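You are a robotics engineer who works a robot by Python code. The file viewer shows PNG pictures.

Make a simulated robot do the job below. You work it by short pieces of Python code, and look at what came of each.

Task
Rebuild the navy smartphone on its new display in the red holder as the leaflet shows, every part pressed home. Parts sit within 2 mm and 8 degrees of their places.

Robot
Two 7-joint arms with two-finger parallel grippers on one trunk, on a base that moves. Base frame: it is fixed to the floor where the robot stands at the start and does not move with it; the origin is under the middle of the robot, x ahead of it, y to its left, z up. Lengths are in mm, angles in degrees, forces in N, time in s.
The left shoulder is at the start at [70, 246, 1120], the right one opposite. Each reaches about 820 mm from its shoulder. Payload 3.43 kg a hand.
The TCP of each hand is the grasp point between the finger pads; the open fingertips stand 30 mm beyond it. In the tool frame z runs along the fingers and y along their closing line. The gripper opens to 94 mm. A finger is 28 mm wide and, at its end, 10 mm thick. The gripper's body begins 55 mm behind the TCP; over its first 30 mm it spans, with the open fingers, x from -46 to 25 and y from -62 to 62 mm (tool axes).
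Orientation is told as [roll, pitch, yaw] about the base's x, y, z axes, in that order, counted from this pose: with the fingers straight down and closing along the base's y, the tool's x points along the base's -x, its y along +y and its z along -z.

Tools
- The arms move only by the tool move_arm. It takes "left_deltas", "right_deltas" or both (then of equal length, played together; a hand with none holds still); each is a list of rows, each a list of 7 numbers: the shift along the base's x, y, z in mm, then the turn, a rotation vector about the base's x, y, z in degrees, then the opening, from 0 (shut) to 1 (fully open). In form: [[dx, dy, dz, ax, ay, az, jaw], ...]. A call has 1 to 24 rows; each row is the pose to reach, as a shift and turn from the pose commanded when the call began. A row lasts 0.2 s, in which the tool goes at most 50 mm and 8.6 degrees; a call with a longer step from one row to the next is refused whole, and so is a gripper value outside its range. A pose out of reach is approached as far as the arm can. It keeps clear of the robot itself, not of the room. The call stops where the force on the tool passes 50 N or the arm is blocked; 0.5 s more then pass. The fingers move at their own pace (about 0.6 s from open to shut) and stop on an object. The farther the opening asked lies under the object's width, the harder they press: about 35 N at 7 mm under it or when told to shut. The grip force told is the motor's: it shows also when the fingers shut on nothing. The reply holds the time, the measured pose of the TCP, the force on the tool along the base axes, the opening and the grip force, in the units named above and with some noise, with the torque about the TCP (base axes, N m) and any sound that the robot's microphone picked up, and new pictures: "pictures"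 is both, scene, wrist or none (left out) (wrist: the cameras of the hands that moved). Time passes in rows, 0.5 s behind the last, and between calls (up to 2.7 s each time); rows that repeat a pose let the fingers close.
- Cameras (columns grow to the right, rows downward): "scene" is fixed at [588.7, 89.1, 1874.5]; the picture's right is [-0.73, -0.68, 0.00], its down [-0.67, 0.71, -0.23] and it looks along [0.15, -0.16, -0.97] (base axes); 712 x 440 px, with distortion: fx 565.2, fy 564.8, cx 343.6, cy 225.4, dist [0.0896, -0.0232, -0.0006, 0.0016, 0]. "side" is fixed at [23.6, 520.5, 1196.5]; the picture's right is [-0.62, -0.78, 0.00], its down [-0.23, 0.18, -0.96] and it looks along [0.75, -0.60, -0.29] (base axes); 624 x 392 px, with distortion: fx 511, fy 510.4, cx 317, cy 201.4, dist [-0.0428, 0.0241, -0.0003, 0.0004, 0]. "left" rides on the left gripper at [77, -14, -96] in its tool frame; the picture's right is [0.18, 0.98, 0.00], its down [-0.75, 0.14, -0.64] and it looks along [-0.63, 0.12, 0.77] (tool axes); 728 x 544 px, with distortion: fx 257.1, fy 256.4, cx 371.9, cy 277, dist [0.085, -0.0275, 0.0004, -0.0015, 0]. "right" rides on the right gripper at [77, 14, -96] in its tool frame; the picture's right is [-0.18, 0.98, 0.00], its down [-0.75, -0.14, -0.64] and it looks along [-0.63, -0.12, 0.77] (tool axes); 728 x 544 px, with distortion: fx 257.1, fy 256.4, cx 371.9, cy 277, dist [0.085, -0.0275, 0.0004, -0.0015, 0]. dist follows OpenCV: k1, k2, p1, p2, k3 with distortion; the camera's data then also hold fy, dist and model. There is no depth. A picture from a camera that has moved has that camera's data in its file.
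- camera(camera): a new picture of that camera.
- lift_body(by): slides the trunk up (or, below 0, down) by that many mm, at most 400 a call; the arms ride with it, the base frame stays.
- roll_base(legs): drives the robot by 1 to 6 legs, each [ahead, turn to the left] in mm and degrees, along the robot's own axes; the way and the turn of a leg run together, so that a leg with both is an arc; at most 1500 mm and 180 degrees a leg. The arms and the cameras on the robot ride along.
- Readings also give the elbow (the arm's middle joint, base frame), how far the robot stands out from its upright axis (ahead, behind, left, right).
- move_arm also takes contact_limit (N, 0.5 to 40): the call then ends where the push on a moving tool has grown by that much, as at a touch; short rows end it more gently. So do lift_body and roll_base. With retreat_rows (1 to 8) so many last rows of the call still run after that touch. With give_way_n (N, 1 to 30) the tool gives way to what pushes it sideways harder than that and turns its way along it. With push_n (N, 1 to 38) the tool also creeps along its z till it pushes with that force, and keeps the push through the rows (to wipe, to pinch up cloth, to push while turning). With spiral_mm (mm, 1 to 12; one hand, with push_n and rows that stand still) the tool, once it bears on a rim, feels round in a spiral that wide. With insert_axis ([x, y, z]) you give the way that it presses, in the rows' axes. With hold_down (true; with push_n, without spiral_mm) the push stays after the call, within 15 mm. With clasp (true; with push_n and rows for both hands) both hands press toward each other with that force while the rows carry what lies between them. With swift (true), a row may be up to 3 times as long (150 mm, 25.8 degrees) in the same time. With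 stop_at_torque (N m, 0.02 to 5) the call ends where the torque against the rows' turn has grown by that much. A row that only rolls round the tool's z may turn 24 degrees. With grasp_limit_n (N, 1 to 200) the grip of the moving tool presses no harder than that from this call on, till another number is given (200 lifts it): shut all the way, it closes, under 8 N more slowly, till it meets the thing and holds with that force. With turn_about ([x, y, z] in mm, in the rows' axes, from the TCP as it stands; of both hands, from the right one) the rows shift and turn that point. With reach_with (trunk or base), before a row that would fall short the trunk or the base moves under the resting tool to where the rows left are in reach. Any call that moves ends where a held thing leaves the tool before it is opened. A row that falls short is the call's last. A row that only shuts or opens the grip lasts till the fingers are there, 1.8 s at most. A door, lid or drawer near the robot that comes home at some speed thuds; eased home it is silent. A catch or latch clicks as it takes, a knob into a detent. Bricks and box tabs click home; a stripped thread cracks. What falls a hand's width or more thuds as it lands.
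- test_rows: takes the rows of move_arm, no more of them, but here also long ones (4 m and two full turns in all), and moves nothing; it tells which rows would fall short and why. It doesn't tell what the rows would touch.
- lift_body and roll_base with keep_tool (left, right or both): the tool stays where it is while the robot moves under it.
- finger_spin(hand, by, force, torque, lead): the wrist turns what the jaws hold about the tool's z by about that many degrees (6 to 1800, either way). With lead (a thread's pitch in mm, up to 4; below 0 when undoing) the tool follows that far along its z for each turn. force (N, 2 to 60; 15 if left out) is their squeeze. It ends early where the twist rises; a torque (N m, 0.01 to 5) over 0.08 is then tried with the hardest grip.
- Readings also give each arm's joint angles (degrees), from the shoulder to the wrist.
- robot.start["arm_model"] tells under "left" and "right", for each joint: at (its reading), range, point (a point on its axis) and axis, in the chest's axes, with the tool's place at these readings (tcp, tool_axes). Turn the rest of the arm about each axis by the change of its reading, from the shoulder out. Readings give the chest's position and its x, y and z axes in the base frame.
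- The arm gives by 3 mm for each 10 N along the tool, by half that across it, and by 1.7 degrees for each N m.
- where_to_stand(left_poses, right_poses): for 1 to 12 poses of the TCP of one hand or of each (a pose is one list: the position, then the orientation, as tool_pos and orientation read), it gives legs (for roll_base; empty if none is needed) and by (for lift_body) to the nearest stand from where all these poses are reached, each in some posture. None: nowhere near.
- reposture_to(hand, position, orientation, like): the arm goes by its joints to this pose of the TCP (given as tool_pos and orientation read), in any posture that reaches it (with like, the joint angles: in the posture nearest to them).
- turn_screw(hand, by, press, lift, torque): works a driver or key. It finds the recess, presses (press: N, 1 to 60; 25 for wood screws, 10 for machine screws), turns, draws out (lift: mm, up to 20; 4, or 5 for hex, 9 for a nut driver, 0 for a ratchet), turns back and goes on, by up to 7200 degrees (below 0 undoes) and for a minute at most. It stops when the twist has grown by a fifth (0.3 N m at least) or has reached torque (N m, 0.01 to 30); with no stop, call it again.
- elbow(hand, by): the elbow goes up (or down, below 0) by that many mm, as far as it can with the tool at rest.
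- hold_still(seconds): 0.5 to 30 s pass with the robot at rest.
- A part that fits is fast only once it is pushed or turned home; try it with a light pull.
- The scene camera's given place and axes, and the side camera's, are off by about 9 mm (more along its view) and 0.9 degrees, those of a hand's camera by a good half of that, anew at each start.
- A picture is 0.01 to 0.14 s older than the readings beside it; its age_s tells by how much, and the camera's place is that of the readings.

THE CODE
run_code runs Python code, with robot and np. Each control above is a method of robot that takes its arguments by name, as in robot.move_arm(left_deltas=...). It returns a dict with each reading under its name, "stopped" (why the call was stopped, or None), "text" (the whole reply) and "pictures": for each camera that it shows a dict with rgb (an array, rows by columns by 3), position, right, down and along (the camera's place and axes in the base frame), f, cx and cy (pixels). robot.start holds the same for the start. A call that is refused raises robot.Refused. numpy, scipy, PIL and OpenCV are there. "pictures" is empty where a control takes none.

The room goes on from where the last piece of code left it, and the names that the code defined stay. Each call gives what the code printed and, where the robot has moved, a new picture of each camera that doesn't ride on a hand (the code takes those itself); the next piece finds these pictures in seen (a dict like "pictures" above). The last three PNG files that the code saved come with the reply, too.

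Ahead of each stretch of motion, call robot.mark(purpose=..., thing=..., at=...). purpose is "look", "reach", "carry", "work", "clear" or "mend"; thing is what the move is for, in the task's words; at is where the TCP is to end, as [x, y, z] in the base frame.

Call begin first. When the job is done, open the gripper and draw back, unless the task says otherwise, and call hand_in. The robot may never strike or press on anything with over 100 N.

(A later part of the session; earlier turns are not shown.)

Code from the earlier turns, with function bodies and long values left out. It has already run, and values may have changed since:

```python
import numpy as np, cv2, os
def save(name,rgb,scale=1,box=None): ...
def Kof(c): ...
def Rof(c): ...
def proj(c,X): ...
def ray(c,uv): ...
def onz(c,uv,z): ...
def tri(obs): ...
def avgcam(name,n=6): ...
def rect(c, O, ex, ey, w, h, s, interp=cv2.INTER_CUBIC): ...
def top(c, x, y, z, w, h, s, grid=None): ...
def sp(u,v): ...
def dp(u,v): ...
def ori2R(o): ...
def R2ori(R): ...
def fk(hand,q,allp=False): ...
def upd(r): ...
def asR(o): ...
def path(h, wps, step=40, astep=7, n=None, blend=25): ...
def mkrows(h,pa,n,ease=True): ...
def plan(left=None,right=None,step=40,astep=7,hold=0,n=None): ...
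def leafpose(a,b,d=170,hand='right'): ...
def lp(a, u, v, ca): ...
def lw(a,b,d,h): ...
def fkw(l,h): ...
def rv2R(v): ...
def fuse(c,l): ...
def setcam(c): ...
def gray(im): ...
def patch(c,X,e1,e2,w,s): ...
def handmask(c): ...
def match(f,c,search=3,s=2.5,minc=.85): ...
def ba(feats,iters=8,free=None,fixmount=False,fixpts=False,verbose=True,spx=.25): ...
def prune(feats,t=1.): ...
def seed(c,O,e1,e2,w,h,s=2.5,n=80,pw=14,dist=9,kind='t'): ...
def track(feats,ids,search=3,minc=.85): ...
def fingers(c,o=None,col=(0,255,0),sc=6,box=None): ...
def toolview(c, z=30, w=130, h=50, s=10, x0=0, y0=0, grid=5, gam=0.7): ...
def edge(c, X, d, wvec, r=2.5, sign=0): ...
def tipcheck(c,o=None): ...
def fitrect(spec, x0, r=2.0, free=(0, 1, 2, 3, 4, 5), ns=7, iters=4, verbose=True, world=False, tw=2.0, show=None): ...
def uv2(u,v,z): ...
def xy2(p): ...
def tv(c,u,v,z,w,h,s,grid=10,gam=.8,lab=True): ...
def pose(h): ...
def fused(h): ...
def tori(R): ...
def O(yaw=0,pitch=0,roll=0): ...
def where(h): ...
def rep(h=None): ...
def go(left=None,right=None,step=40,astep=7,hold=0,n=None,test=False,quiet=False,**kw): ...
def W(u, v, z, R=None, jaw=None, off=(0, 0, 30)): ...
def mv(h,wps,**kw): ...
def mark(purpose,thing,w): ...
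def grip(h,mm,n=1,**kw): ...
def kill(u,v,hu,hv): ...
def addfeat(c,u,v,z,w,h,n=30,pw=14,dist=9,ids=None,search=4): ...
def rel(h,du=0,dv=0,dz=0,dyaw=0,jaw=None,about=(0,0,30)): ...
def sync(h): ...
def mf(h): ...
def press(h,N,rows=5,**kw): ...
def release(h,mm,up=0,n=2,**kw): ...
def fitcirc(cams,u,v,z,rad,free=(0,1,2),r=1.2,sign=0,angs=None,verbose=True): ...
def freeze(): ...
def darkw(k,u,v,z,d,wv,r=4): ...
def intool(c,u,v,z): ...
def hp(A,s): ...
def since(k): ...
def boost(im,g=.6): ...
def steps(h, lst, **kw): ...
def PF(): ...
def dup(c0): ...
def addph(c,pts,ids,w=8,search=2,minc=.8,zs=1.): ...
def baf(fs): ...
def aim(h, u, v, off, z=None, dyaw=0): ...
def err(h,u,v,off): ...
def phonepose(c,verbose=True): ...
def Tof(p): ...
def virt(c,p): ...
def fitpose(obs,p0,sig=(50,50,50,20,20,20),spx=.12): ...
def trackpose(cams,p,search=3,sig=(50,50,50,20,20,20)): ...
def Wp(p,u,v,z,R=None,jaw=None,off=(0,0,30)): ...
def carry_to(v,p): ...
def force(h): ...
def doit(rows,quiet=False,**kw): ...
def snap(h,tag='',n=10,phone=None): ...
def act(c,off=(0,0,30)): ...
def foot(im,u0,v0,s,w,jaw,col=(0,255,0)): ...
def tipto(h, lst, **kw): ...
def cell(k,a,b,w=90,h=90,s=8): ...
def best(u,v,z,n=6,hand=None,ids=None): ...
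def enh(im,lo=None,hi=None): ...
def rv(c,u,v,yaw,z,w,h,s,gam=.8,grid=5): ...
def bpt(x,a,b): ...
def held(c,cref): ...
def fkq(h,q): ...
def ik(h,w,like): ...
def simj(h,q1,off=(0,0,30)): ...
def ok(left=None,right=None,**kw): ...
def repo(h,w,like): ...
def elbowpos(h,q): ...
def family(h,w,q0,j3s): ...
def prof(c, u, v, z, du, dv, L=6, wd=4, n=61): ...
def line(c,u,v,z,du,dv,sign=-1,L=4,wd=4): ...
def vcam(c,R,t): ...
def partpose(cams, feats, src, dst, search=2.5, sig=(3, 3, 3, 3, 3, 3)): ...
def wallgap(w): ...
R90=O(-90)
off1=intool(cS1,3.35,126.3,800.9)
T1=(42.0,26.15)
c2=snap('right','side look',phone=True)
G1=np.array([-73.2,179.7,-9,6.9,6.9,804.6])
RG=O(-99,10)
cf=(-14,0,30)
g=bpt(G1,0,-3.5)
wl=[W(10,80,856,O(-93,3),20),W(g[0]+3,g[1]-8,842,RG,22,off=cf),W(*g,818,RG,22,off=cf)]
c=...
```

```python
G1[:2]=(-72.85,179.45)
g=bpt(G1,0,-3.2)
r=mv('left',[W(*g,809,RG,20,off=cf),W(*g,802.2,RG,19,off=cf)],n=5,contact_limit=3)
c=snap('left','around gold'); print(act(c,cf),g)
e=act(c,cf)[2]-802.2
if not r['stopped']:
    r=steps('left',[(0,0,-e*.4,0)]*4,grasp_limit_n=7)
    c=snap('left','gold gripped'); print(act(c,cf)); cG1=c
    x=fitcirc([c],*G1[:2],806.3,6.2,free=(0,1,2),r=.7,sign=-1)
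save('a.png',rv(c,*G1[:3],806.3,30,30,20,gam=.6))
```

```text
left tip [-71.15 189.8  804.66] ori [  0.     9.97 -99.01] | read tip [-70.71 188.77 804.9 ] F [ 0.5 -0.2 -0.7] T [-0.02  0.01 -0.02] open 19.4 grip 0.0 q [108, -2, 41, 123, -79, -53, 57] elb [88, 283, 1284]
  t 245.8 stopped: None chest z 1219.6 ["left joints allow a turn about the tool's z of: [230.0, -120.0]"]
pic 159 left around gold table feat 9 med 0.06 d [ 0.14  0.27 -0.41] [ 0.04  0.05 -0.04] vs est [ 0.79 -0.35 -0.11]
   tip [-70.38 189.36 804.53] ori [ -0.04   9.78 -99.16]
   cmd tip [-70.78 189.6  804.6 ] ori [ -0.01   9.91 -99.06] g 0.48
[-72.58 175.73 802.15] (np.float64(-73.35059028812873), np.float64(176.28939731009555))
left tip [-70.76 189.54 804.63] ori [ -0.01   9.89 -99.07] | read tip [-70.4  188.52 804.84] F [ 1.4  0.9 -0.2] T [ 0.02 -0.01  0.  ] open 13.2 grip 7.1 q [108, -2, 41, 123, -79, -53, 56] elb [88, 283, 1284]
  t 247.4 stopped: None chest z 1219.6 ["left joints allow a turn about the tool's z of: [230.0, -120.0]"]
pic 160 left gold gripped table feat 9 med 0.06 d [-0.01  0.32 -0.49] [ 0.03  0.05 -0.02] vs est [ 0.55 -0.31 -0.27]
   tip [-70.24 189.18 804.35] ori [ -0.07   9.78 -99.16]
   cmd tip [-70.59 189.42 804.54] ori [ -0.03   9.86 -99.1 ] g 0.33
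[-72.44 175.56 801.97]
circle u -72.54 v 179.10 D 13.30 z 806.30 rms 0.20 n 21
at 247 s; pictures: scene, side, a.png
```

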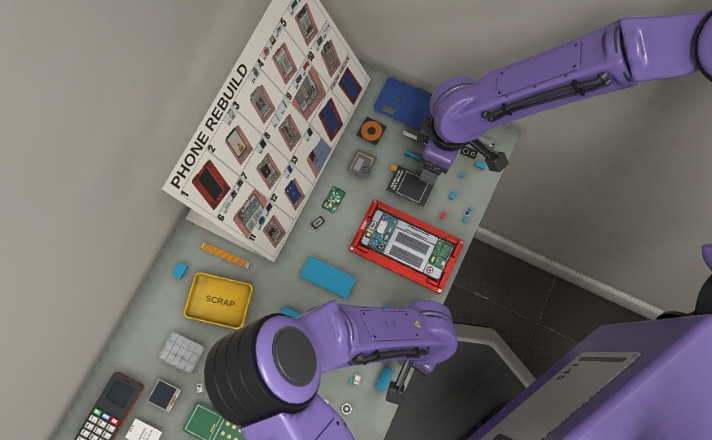

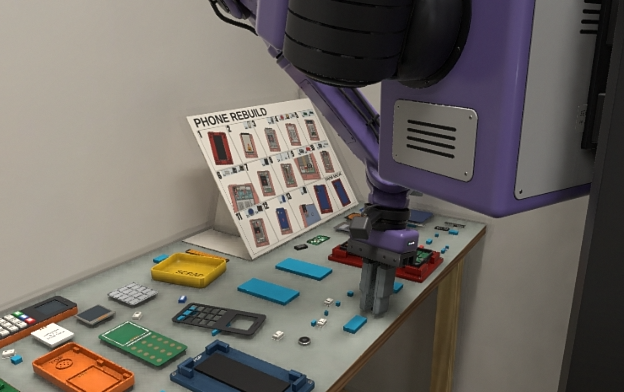

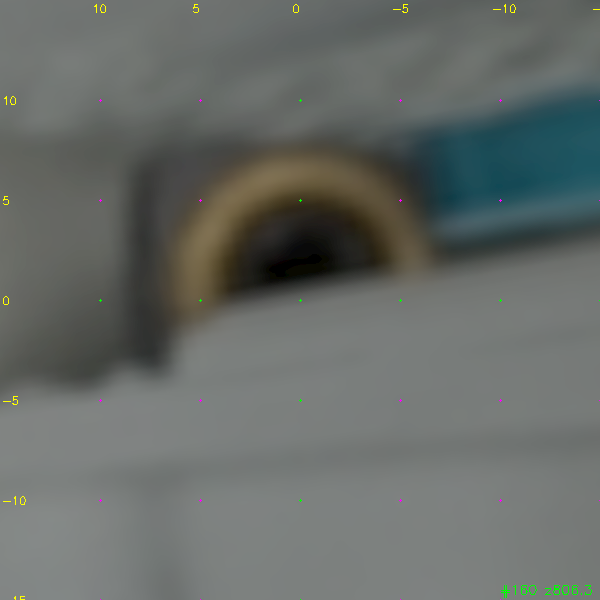

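```python
kill(-73,180,11,9)
gg=bpt(G1,1,-.25); off2=intool(cG1,*gg,800.9); print(off2); off2[1]=0
RGp=O(-90,9.8); T2=(57.4,26.15)
wl=[rel('left',dv=.5,dz=10),W(-55,165,842,O(-98,9.8),off=off2),W(42,48,848,RGp,off=off2),W(*T2,832,RGp,off=off2)]
if ok(left=wl,step=32) and ok(left=wl+[W(*T2,817,RGp,off=off2)],step=32):
    mark('carry','gold-ring camera',W(*T2,823,RGp,off=off2))
    r=go(left=wl,step=32)
    c=snap('left','gold over socket'); print(act(c,off2),tori(c['R']))
    c2=snap('right','side look',phone=True)
    zz=act(c,off2)[2]+5.4
    save('b.png',np.hstack([tv(k,55,24,zz,36,36,16,grid=5,gam=.6) for k in (c,c2)]))
    save('a.png',np.hstack([rv(k,*gg,-9,806.3,24,24,20,gam=.6) for k in (cG1,held(c,cG1))]))
```

```text
[-10.7   -0.02  31.66]
left tip [ 57.51  36.76 835.6 ] ori [ -0.03   9.84 -89.98] | read tip [ 57.69  37.69 835.98] F [ 0.6 -0.3 -0.5] T [ 0.02 -0.01 -0.01] open 13.3 grip 7.1 q [100, -4, 50, 82, -48, -73, 30] elb [81, 266, 1251]
  t 249.7 stopped: None chest z 1220.9 ["left joints allow a turn about the tool's z of: [220.0, -120.0]"]
pic 161 left gold over socket PHONE feat 13 med 0.14 d [ 0.11 -0.32  0.07] [0.02 0.01 0.06] vs est [0.   0.49 0.45]
   tip [ 57.39  37.4  836.08] ori [ -0.23  10.11 -89.8 ]
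   cmd tip [ 57.48  37.23 836.  ] ori [ -0.09   9.92 -89.93] g 0.87
[ 57.42  27.15 832.57] [ -0.23  10.11 -89.8 ]
pic 162 right side look PHONE feat 23 med 0.13 d [-0.43  0.11 -0.4 ] [-0.01  0.01  0.05] vs est [ 0.13  0.04 -0.12]
   tip [  19.59 -149.28  879.74] ori [ 0.19 -0.    0.24]
   cmd tip [  19.47 -149.31  879.84] ori [0.2  0.01 0.25] g 0.11
at 250 s; pictures: scene, side, b.png, a.png
```

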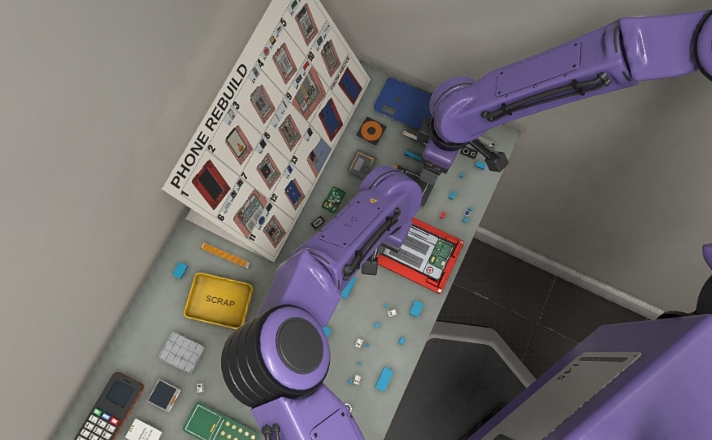

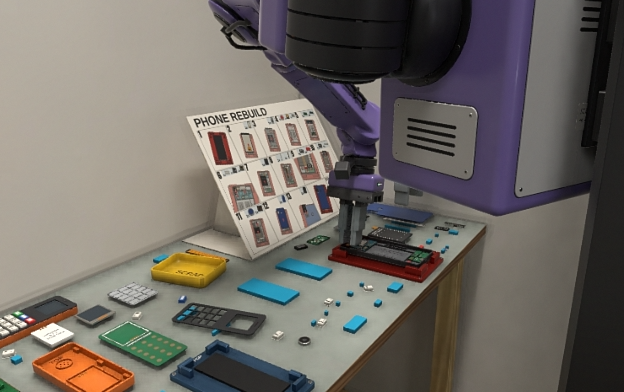

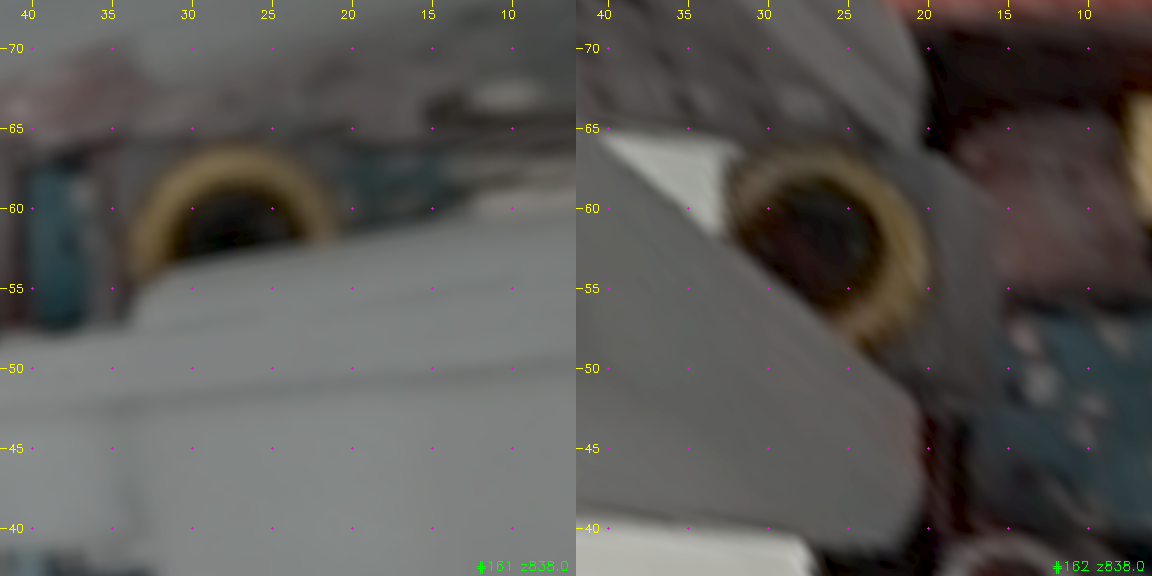

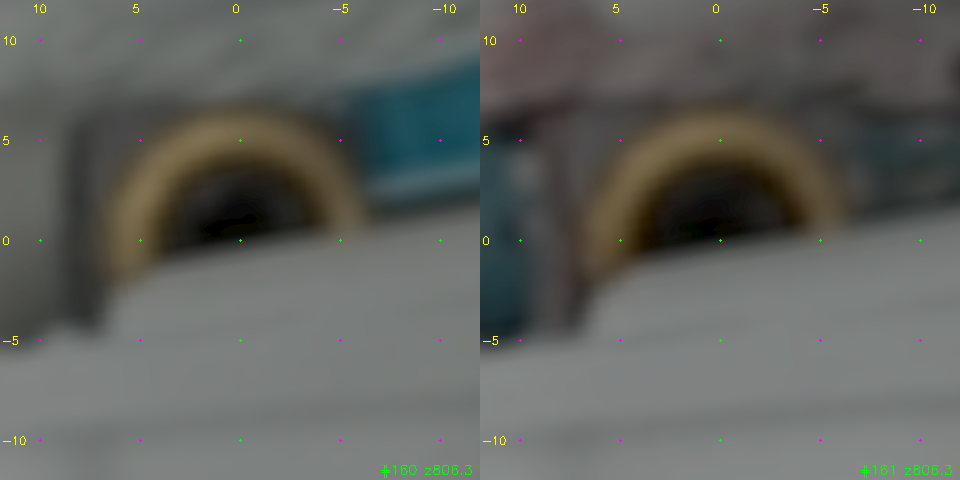

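```python
T2=(57.4,26.25)
r=mv('left',[W(*T2,826,RGp,off=off2),W(*T2,822.6,RGp,off=off2)],n=6,contact_limit=2)
c=snap('left','gold low'); print(act(c,off2),act(c,cf),tori(c['R']))
c2=snap('right','side look',phone=True)
zz=act(c,off2)[2]+5.4
save('b.png',np.hstack([tv(k,55,24,zz,36,36,16,grid=5,gam=.6) for k in (c,c2)]))
```

```text
left tip [ 58.68  36.31 827.59] ori [  0.04   9.68 -89.82] | read tip [ 58.68  36.29 827.59] F [0.8 0.3 1.4] T [-0.03  0.05  0.  ] open 13.3 grip 7.3 q [99, -5, 49, 81, -49, -71, 30] elb [83, 267, 1245]
  t 251.5 stopped: stopped in row 6 (left hand): the force on the tool changed by as much as was asked; the commanded pose now lies on the row's line, as far along as the tool got chest z 1220.9 ["left joints allow a turn about the tool's z of: [220.0, -120.0]", "stopped in row 6 (left hand): the force on the tool changed by as much as was asked; the commanded pose now lies on the row's line, as far along as the tool got"]
pic 163 left gold low PHONE feat 12 med 0.19 d [-0.68  0.52 -0.1 ] [0.02 0.01 0.16] vs est [-0.86  0.33 -0.35]
   tip [ 57.81  36.62 827.24] ori [  0.05   9.63 -89.62]
   cmd tip [ 57.9   36.6  827.27] ori [  0.05   9.66 -89.76] g 0.90
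[ 57.88  26.35 823.81] [ 57.9   22.82 824.9 ] [  0.05   9.63 -89.62]
pic 164 right side look PHONE feat 23 med 0.15 d [-0.47  0.16 -0.24] [0.   0.01 0.07] vs est [ 0.07  0.07 -0.03]
   tip [  19.54 -149.24  879.82] ori [0.2  0.   0.26]
   cmd tip [  19.48 -149.3   879.84] ori [0.2  0.01 0.26] g 0.10
at 252 s; pictures: scene, side, b.png
```

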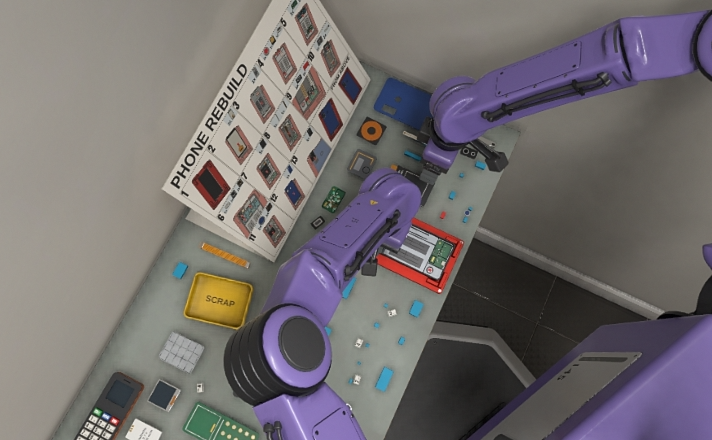

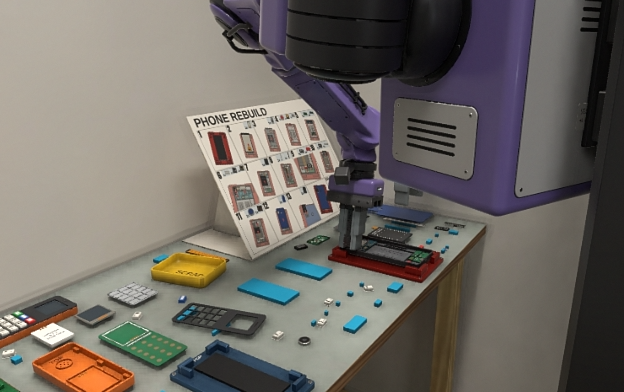

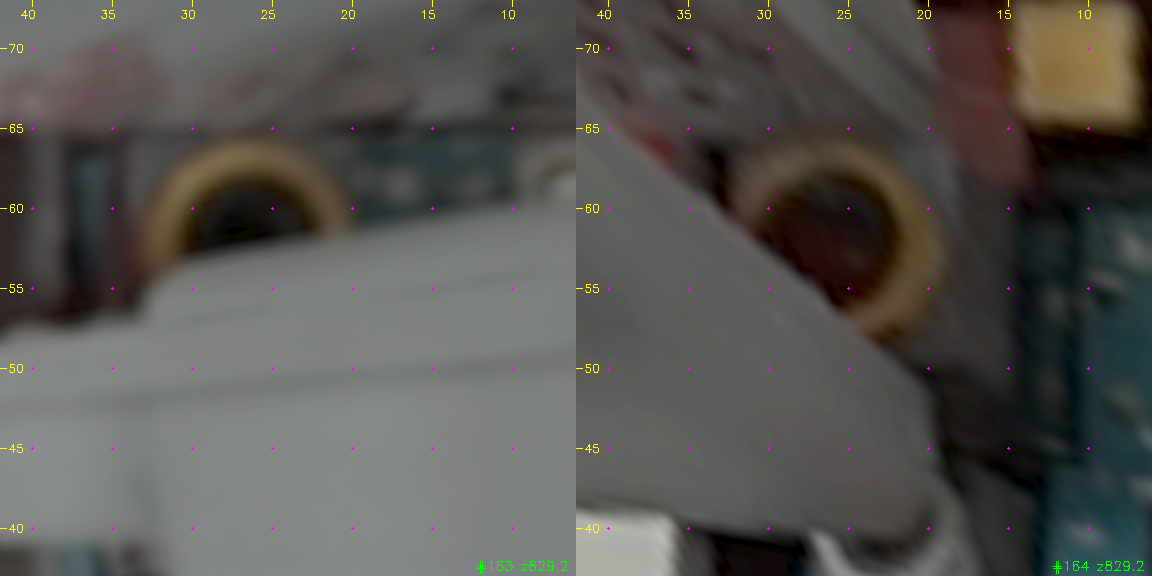

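```python
r=steps('left',[(-.45,0,.25,0),(-.45,0,.25,0)])
c=snap('left','gold centred'); a=act(c,off2); print(a,act(c,cf))
if abs(a[0]-57.4)<.45 and abs(a[1]-26.25)<.45:
    r=steps('left',[(0,0,0,16.6)]*3)
    c=snap('left','gold released'); print(act(c,off2))
    c2=snap('right','side look',phone=True)
    save('b.png',np.hstack([tv(k,55,24,827,36,36,16,grid=5,gam=.6) for k in (c,c2)]))
```

```text
left tip [ 57.39  36.55 827.53] ori [  0.04   9.65 -89.76] | read tip [ 56.78  36.1  827.59] F [-0.4  0.2  0.3] T [ 0.01  0.02 -0.03] open 13.3 grip 8.0 q [99, -5, 49, 81, -49, -71, 30] elb [80, 267, 1247]
  t 252.4 stopped: None chest z 1220.9 ["left joints allow a turn about the tool's z of: [220.0, -120.0]"]
pic 165 left gold centred PHONE feat 12 med 0.19 d [ 0.28  0.66 -0.4 ] [0.02 0.   0.14] vs est [-0.23  0.12 -0.34]
   tip [ 57.12  36.63 827.19] ori [ -0.02   9.58 -89.67]
   cmd tip [ 57.27  36.6  827.37] ori [  0.02   9.63 -89.74] g 0.48
[ 57.18  26.36 823.77] [ 57.2   22.83 824.86]
left tip [ 57.26  36.57 827.39] ori [  0.02   9.63 -89.74] | read tip [ 57.13  36.12 827.77] F [0.2 0.2 0.1] T [ 0.    0.   -0.02] open 16.7 grip 0.1 q [99, -5, 49, 81, -49, -71, 30] elb [80, 267, 1247]
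  t 253.1 stopped: None chest z 1220.9 ["left joints allow a turn about the tool's z of: [220.0, -120.0]"]
pic 166 left gold released PHONE feat 12 med 0.18 d [ 0.6   0.65 -0.48] [0.02 0.   0.11] vs est [ 0.48  0.08 -0.15]
   tip [ 57.71  36.65 827.24] ori [ -0.04   9.64 -89.71]
   cmd tip [ 57.41  36.6  827.34] ori [  0.     9.63 -89.73] g 0.33
[ 57.76  26.38 823.82]
pic 167 right side look PHONE feat 24 med 0.12 d [-0.11  0.14 -0.14] [ 0.   -0.02  0.01] vs est [0.43 0.06 0.12]
   tip [  19.92 -149.25  879.96] ori [ 0.2  -0.02  0.2 ]
   cmd tip [  19.52 -149.3   879.85] ori [ 0.2  -0.    0.24] g 0.09
at 253 s; pictures: scene, side, b.png
```

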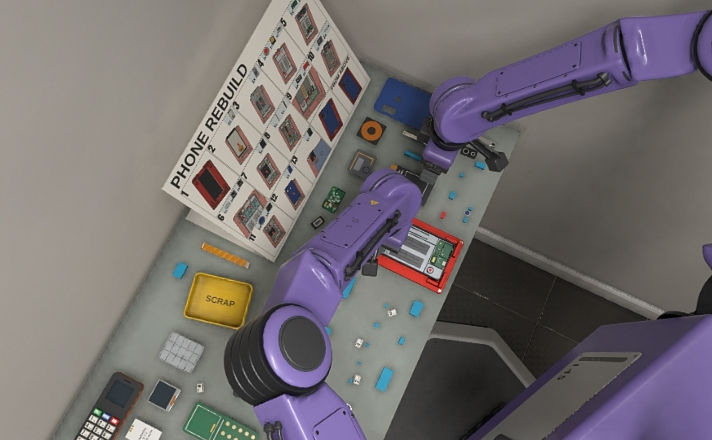

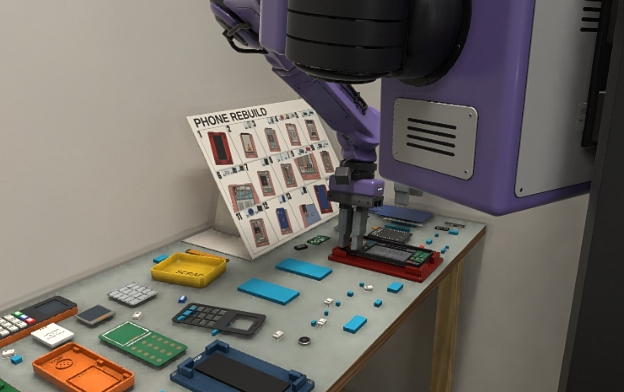

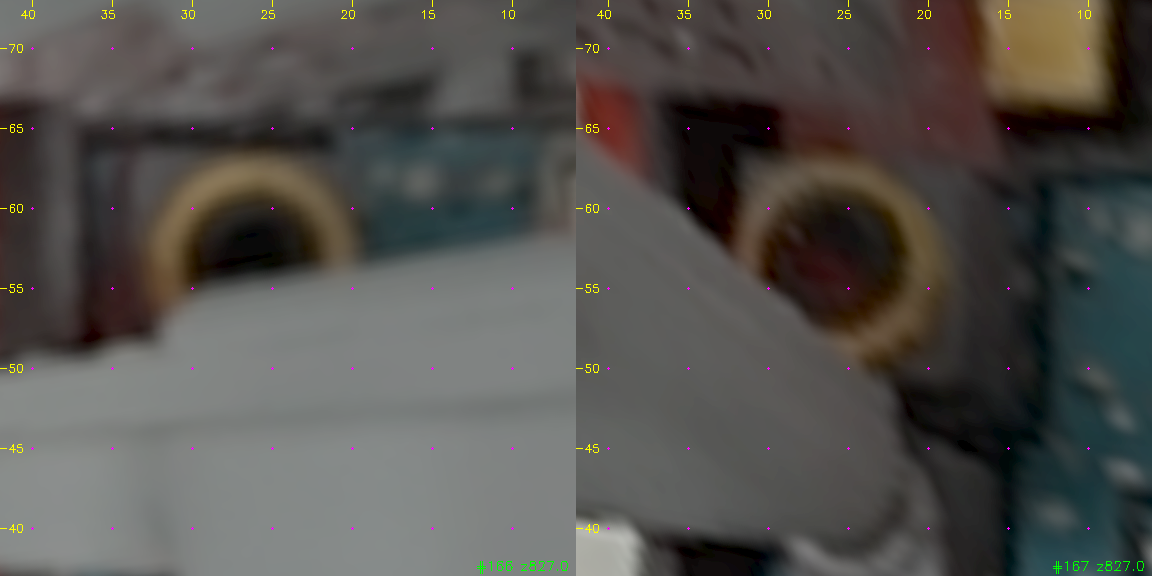

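```python
t=xy2(W(58,25.6,0,pose('left')[1],off=cf)[0]+pose('left')[1]@[0,0,30]); dz=t[2]; b=(t[0],t[1]); print(b,dz)
mark('work','gold-ring camera',W(*b,822+dz,pose('left')[1]))
r=tipto('left',[(57.4,36.7,828+dz,16.6),(57.7,38,829.3+dz,6),(*b,829+dz,0),(*b,828+dz,0),(*b,826+dz,0),(*b,824+dz,0),(*b,822+dz,0),(*b,822+dz,0),(*b,822+dz,0)]); print(mf('left'))
c=snap('left','gold pressed'); print(act(c,cf))
```

```text
(np.float64(57.93604856247519), np.float64(39.40241964127107)) 2.342887590110312
left tip [ 57.95  39.42 824.38] ori [  0.     9.63 -89.73] | read tip [ 58.53  39.45 827.47] F [ 1.7 -0.7  5.4] T [-0.08 -0.03  0.03] open 0.0 grip 14.6 q [99, -4, 48, 82, -49, -71, 30] elb [80, 268, 1251]
  t 255.0 stopped: None chest z 1221.0 ["left joints allow a turn about the tool's z of: [220.0, -120.0]", 'heard: snap']
[ 0.79 -0.1   4.73]
pic 168 left gold pressed PHONE feat 14 med 0.23 d [ 0.56  0.1  -0.13] [ 0.03 -0.01 -0.01] vs est [ 0.75 -0.02  2.88]
   tip [ 58.79  39.34 827.25] ori [  0.16   9.52 -89.84]
   cmd tip [ 57.97  39.44 824.43] ori [  0.     9.63 -89.73] g 0.06
[ 58.83  25.53 824.94]
at 255 s; pictures: scene, side
```

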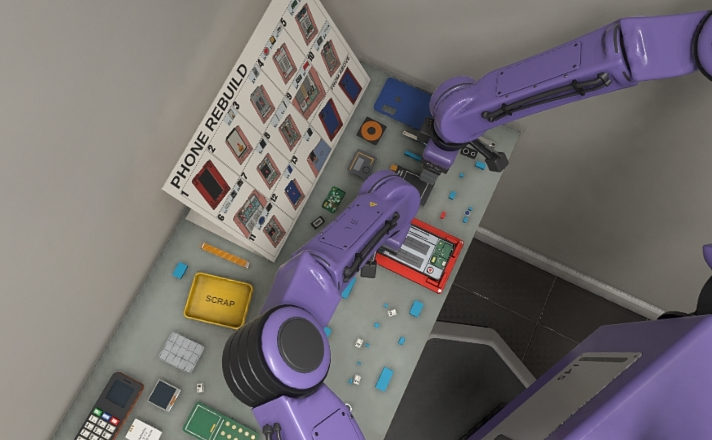

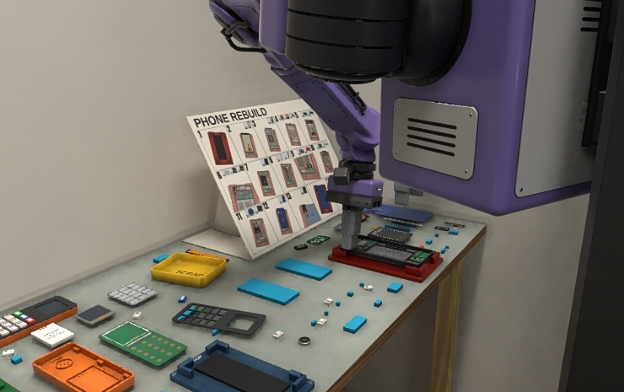

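```python
wl=[W(30,150,885,O(-20,0),24)]
mark('clear','gold-ring camera',wl[-1])
r=tipto('left',[(58.2,39.4,828,0),(58.2,39.4,836,4),(58,41,850,16)])
c=snap('left','after gold')
save('c.png',tv(c,50,5,825.7,80,50,13,grid=5,gam=.7))
c2=snap('right','battery look',phone=False)
save('a.png',tv(c2,42,-109,811.5,90,110,9,grid=10,gam=.6))
save('b.png',np.hstack([cell(9,5,17,90,90,9),cell(8,-75,17,90,90,9)]))
```

```text
left tip [ 57.99  41.   850.01] ori [  0.01   9.63 -89.75] | read tip [ 57.68  40.99 850.23] F [0.2 0.3 0.3] T [-0.01 -0.01 -0.01] open 15.7 grip 0.1 q [103, -3, 49, 85, -47, -72, 30] elb [85, 273, 1268]
  t 256.2 stopped: None chest z 1220.9 ["left joints allow a turn about the tool's z of: [220.0, -120.0]"]
pic 169 left after gold PHONE feat 13 med 0.12 d [ 0.47  0.72 -0.04] [0.01 0.01 0.16] vs est [ 0.05  0.49 -0.15]
   tip [ 58.06  41.47 849.86] ori [  0.07   9.58 -89.7 ]
   cmd tip [ 58.01  41.13 849.96] ori [  0.03   9.61 -89.73] g 0.29
pic 170 right battery look table feat 35 med 0.05 d [-0.47  0.01 -0.02] [0.02 0.03 0.04] vs est [-0.04 -0.33  0.12]
   tip [  19.45 -149.63  879.97] ori [0.21 0.05 0.24]
   cmd tip [  19.48 -149.54  879.93] ori [0.2  0.01 0.24] g 0.74
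at 256 s; pictures: scene, side, c.png, a.png, b.png
```

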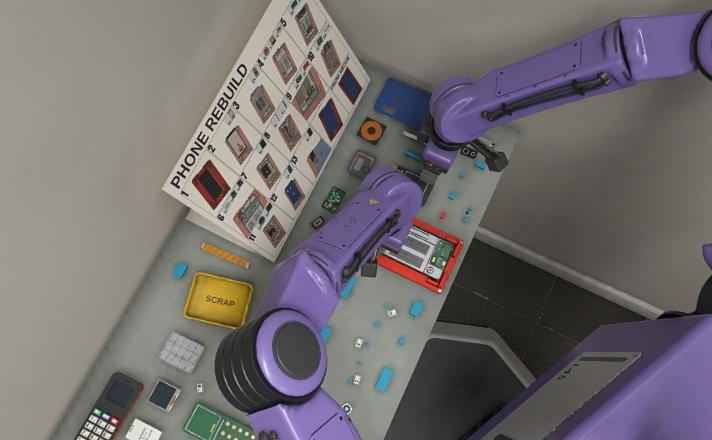

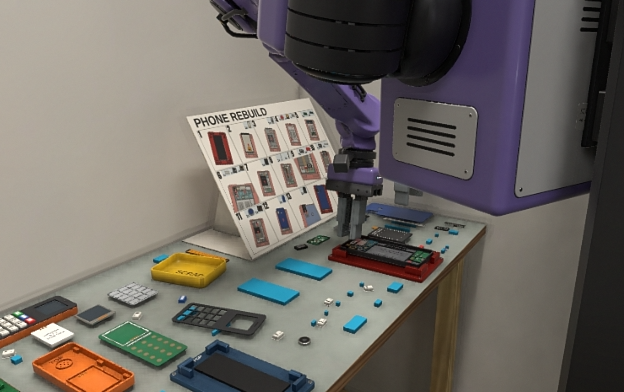

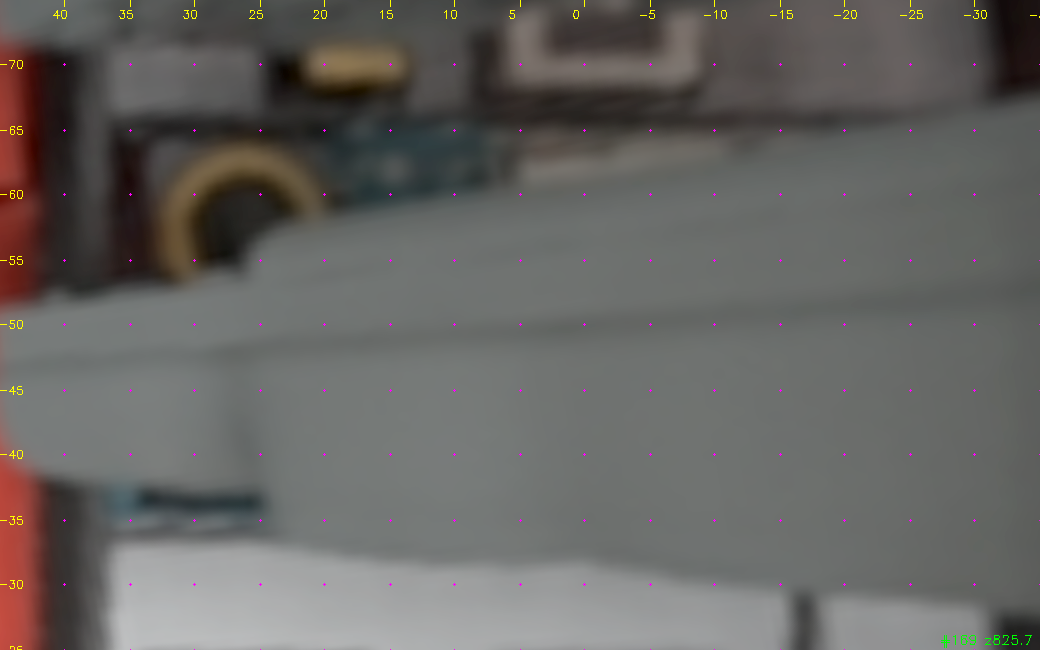

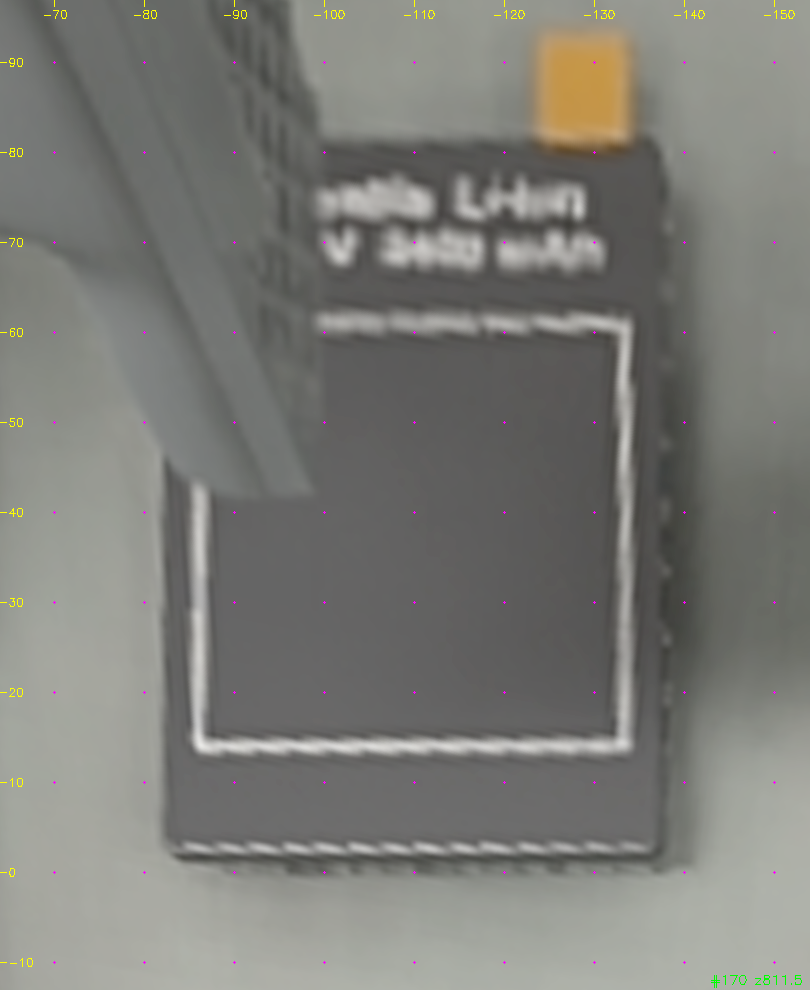

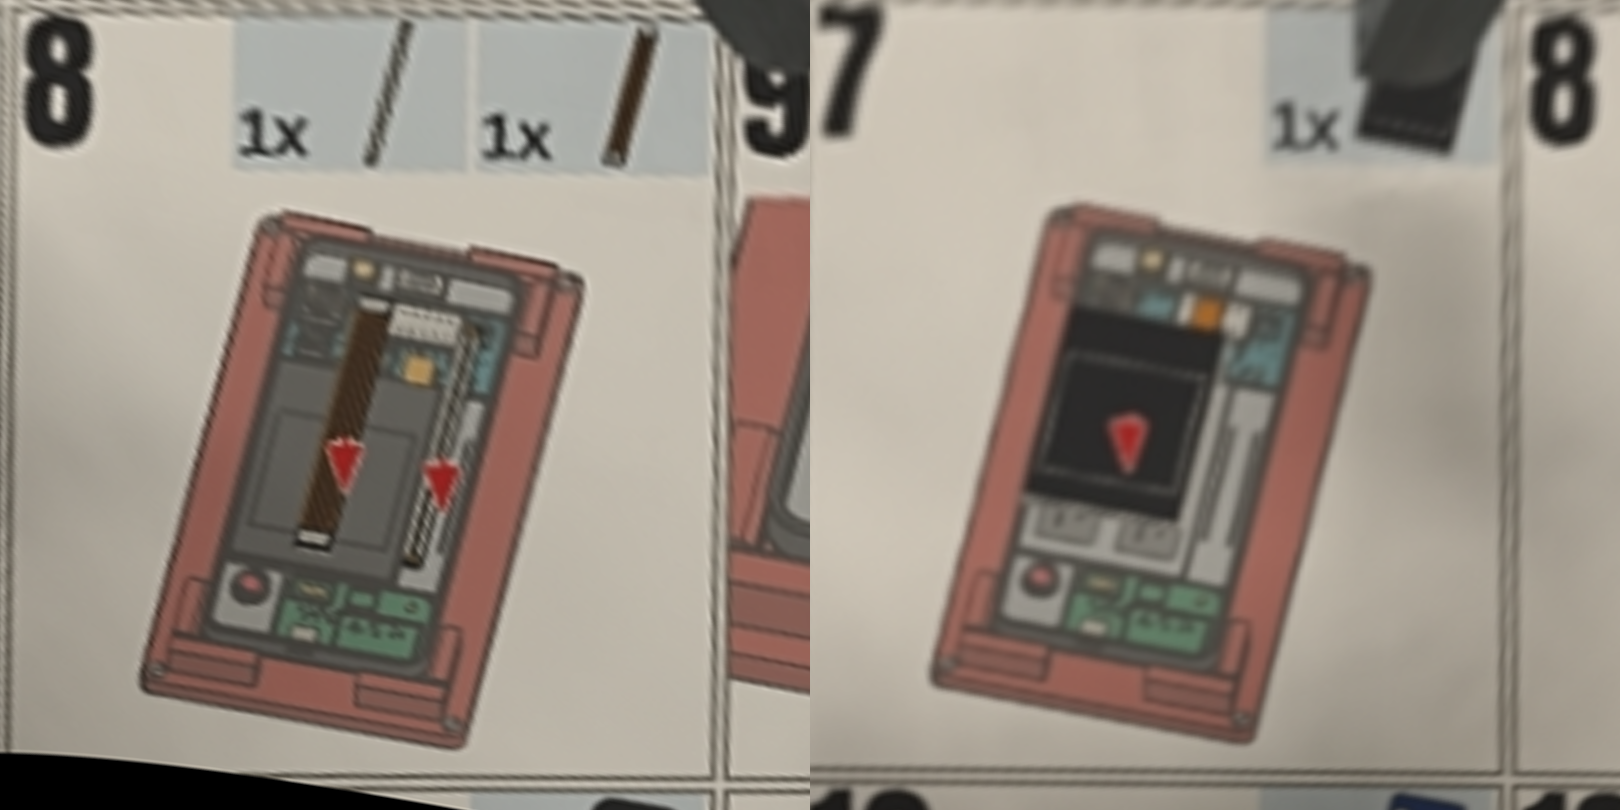

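```python
wl=[W(50,90,878,O(-55,4),20),W(30,152,885,O(0),22)]
wr=[W(36,-120,860,O(0),68),W(42,-109.8,826,O(0),68)]
if ok(left=wl,right=wr):
    mark('reach','battery',W(42,-109.8,808.5,O(0)))
    r=go(left=wl,right=wr)
    c=snap('right','over battery'); c2=snap('left','left look',phone=True)
    ids=[170,c['id'],106,14]
    x=fitrect([(k,s,lo,hi,0) for k in (170,c) for s,lo,hi in (('L',-20,-3),('R',-20,15),('B',-20,20),('T',-20,8))],[37.7,-109.8,0,23.6,23.6,811.5],r=.6,free=(0,1,2,3,4,5)) 
    save('a.png',tv(c,44,-109.8,811.5,80,110,9,grid=10,gam=.6))
    save('b.png',tv(c2,0,0,821,90,180,6,grid=10,gam=.7))
```

```text
left tip [ 30.08 151.73 884.93] ori [-0.    0.01 -0.  ] | read tip [ 30.1  151.51 884.88] F [-0.9 -0.2 -0.2] T [-0.03  0.02  0.  ] open 21.6 grip 0.0 q [133, -2, 31, 122, -48, -30, 109] elb [39, 313, 1402]
  t 259.9 stopped: None chest z 1221.2 ["left joints allow a turn about the tool's z of: [310.0, -90.0]", "right joints allow a turn about the tool's z of: [190.0, -230.0]"]
right tip [  42.02 -109.71  826.05] ori [0.02 0.   0.04] | read tip [  42.19 -108.98  826.43] F [ 0.  -0.2  0.6] T [-0.02 -0.    0.02] open 67.7 grip 0.0 q [111, 19, 32, 97, -56, -46, 42] elb [-166, -201, 1298]
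  t 259.9 stopped: None chest z 1221.2 ["left joints allow a turn about the tool's z of: [310.0, -90.0]", "right joints allow a turn about the tool's z of: [190.0, -230.0]"]
pic 171 right over battery table feat 17 med 0.09 d [-0.26 -0.39 -0.12] [ 0.03  0.01 -0.04] vs est [-0.19  0.04  0.28]
   tip [  41.81 -109.57  826.33] ori [0.2  0.04 0.26]
   cmd tip [  41.91 -109.66  826.2 ] ori [0.08 0.02 0.1 ] g 0.54
pic 172 left left look PHONE feat 18 med 0.19 d [ 0.53 -0.06 -0.06] [ 0.02 -0.03 -0.06] vs est [ 0.49 -0.38 -0.12]
   tip [ 30.53 151.35 884.81] ori [-0.   0.1 -0.1]
   cmd tip [ 30.52 151.38 884.82] ori [-0.    0.04 -0.03] g 0.92
u 38.06 v -109.85 yaw -0.01 L 47.25 W 46.04 z 811.90 | 170L -0.08~0.07 170R -0.07~0.10 170B -0.08~0.04 170T -0.03~0.07 171L 0.06~0.07 171R 0.04~0.04 171B 0.09~0.04 171T 0.02~0.04
at 260 s; pictures: scene, side, a.png, b.png
```

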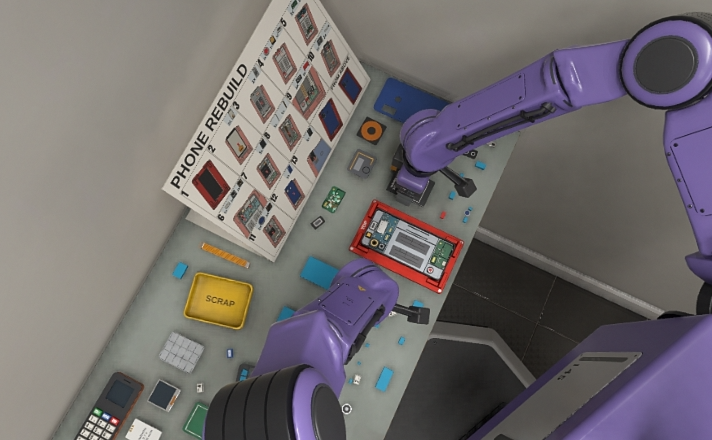

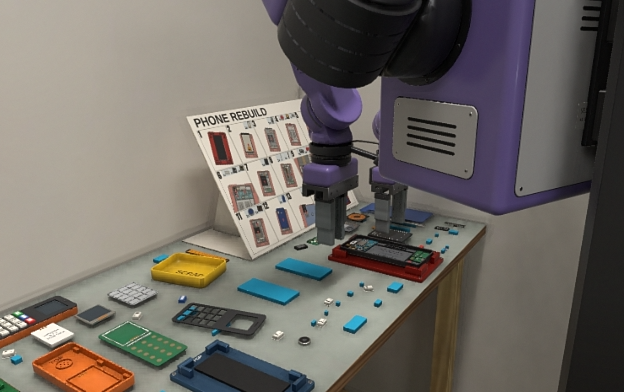

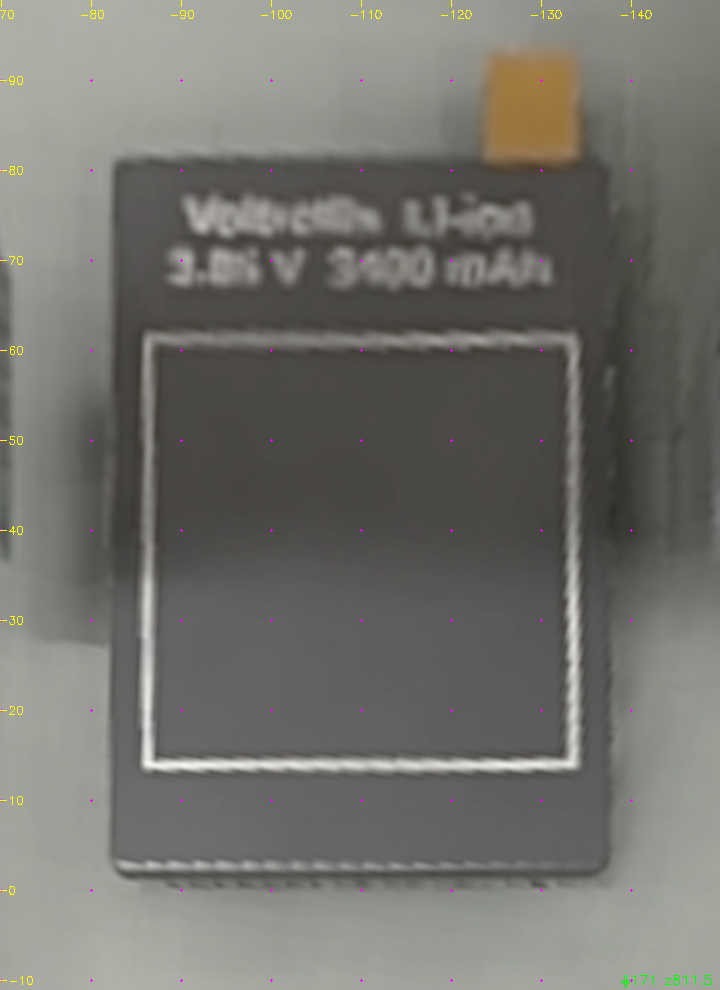

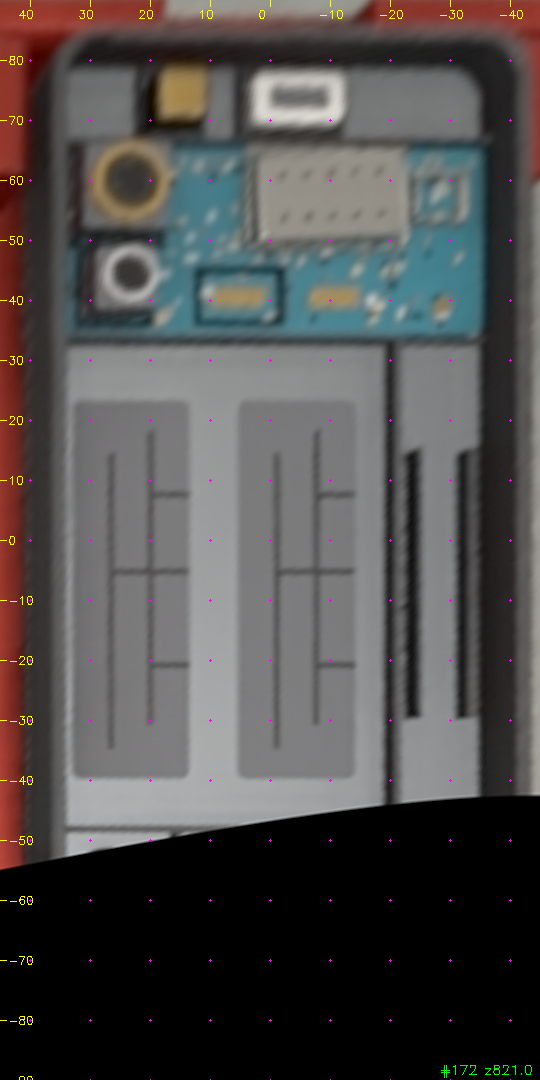

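```python
r=mv('right',[W(42,-109.85,815,O(0),63),W(42,-109.85,808.9,O(0),61)],step=8)
c=snap('right','around battery'); print(act(c))
e=act(c)[2]-808.9
r=steps('right',[(0,0,-e*.4,0)]*4,grasp_limit_n=20)
c=snap('right','battery gripped'); print(act(c)); cB=c
x=fitrect([(k,s,lo,hi,0) for k in (c,) for s,lo,hi in (('L',-20,-3),('R',-20,-3),('B',-20,20),('T',-15,8))],[38.06,-109.85,0,23.62,23.02,811.8],r=.5,free=(0,1,2,5))
save('a.png',tv(c,44,-109.8,811.7,80,110,9,grid=10,gam=.6))
```

```text
right tip [  42.06 -109.82  808.94] ori [-0.01 -0.01 -0.02] | read tip [  42.96 -109.33  809.53] F [ 0.5  0.7 -0.6] T [-0.03 -0.    0.02] open 62.0 grip 0.1 q [108, 18, 31, 95, -57, -44, 43] elb [-158, -196, 1284]
  t 261.5 stopped: None chest z 1221.2 ["right joints allow a turn about the tool's z of: [200.0, -230.0]"]
pic 173 right around battery table feat 15 med 0.14 d [-0.62 -0.29 -0.37] [-0.05  0.05 -0.02] vs est [ 0.16  0.06 -0.16]
   tip [  42.21 -109.82  808.78] ori [-0.12  0.01 -0.2 ]
   cmd tip [  42.12 -109.82  808.88] ori [-0.05 -0.   -0.08] g 0.37
[  42.21 -109.82  808.78]
right tip [  42.12 -109.8   808.93] ori [-0.06 -0.   -0.08] | read tip [  42.3  -109.21  809.01] F [-0.3 -0.1  0.5] T [ 0.01 -0.    0.  ] open 55.0 grip 20.6 q [108, 18, 31, 95, -57, -44, 43] elb [-158, -193, 1285]
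  t 262.9 stopped: None chest z 1221.2 ["right joints allow a turn about the tool's z of: [200.0, -230.0]"]
pic 174 right battery gripped table feat 15 med 0.11 d [-0.02 -0.49  0.  ] [ 0.    0.02 -0.07] vs est [ 0.22 -0.11 -0.21]
   tip [  42.33 -109.93  808.72] ori [-0.1   0.02 -0.18]
   cmd tip [  42.18 -109.84  808.87] ori [-0.07  0.01 -0.11] g 0.28
[  42.33 -109.93  808.72]
u 37.82 v -109.68 yaw -0.10 L 47.24 W 46.04 z 812.39 | 174L 0.01~0.05 174R 0.04~0.02 174B -0.03~0.05 174T -0.02~0.05
at 263 s; pictures: scene, side, a.png
```

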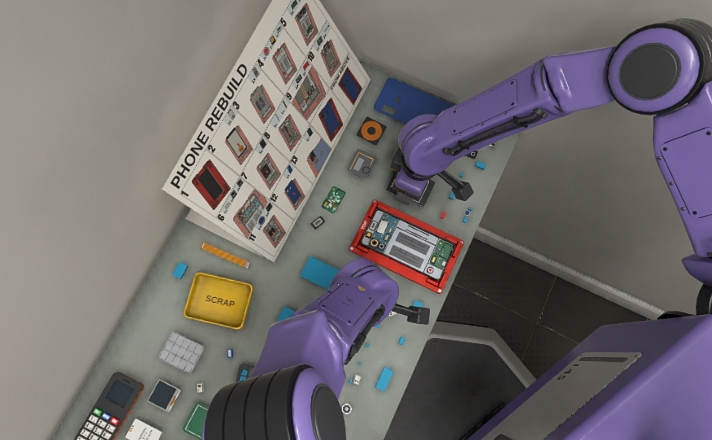

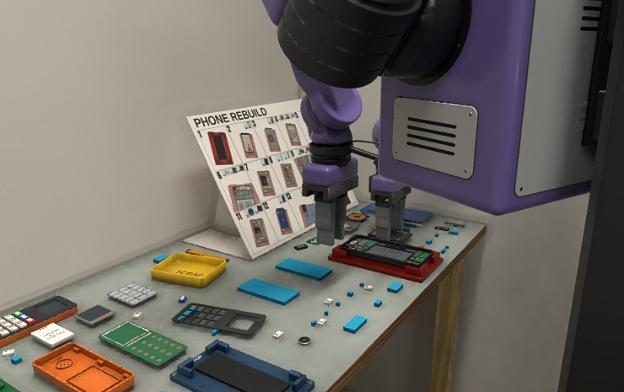

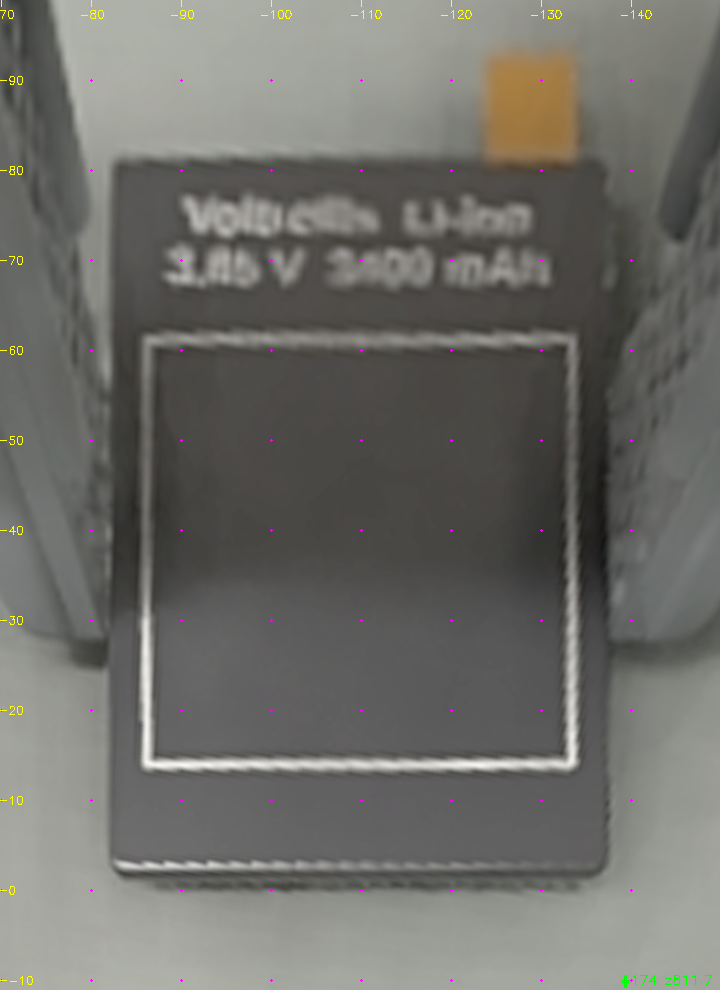

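```python
kill(44,-110,52,32)
offB=intool(cB,41.9,-109.87,807.2); print(offB)
RBp=O(-.1,0,4); TB=(-7.35,8.2)
wl=[rel('right',dz=10),W(32,-90,842,O(0,0,1),off=offB),W(-3,-5,846,RBp,off=offB),W(*TB,832,RBp,off=offB)]
if ok(right=wl,step=30) and ok(right=wl+[W(*TB,818,RBp,off=offB)],step=30):
    mark('carry','battery',W(*TB,821,RBp,off=offB))
    r=go(right=wl,step=30)
    c=snap('right','battery over bay'); print(act(c,offB),tori(c['R']))
    h=held(c,cB)
    x=fitrect([(k,s,lo,hi,0) for k in (h,) for s,lo,hi in (('L',-20,-3),('R',-20,-3),('B',-20,20),('T',-15,8))],[37.82,-109.68,0,23.62,23.02,812.39],r=.5,free=(0,1,2,5))
    c2=snap('left','left look',phone=True)
    save('b.png',np.hstack([tv(k,-5,0,821,100,170,6,grid=10,gam=.7) for k in (c,c2)]))
```

```text
[ 0.43  0.06 31.52]
right tip [ -7.08   7.84 833.64] ori [ 4.01 -0.02 -0.12] | read tip [ -7.94   6.84 834.38] F [ 0.8  0.4 -0.5] T [ 0.04  0.01 -0.01] open 55.0 grip 20.5 q [117, 8, 33, 112, -62, -35, 62] elb [-140, -149, 1328]
  t 264.8 stopped: None chest z 1220.2 ["right joints allow a turn about the tool's z of: [170.0, -250.0]"]
pic 175 right battery over bay table feat 14 med 0.23 d [ 0.21  0.65 -0.16] [ 0.01 -0.04 -0.01] vs est [-0.62 -0.3   0.27]
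   tip [ -7.61   7.56 833.92] ori [ 4.04 -0.19 -0.26]
   cmd tip [ -7.44   7.66 833.81] ori [ 4.02 -0.07 -0.16] g 0.62
[ -8.03   7.73 832.41] [ 4.04 -0.19 -0.26]
u 37.82 v -109.68 yaw -0.09 L 47.24 W 46.04 z 812.41 | 175L 0.01~0.05 175R 0.03~0.03 175B -0.03~0.04 175T -0.03~0.05
pic 176 left left look PHONE feat 3 med 0.10 d [ 0.75  1.5  -0.03] [0.01 0.   0.08] vs est [-0.12  0.61  0.43]
   tip [ 30.33 151.97 885.26] ori [-0.03  0.18 -0.  ]
   cmd tip [ 30.44 151.67 885.03] ori [-0.01  0.08 -0.02] g 0.48
at 265 s; pictures: scene, side, b.png
```

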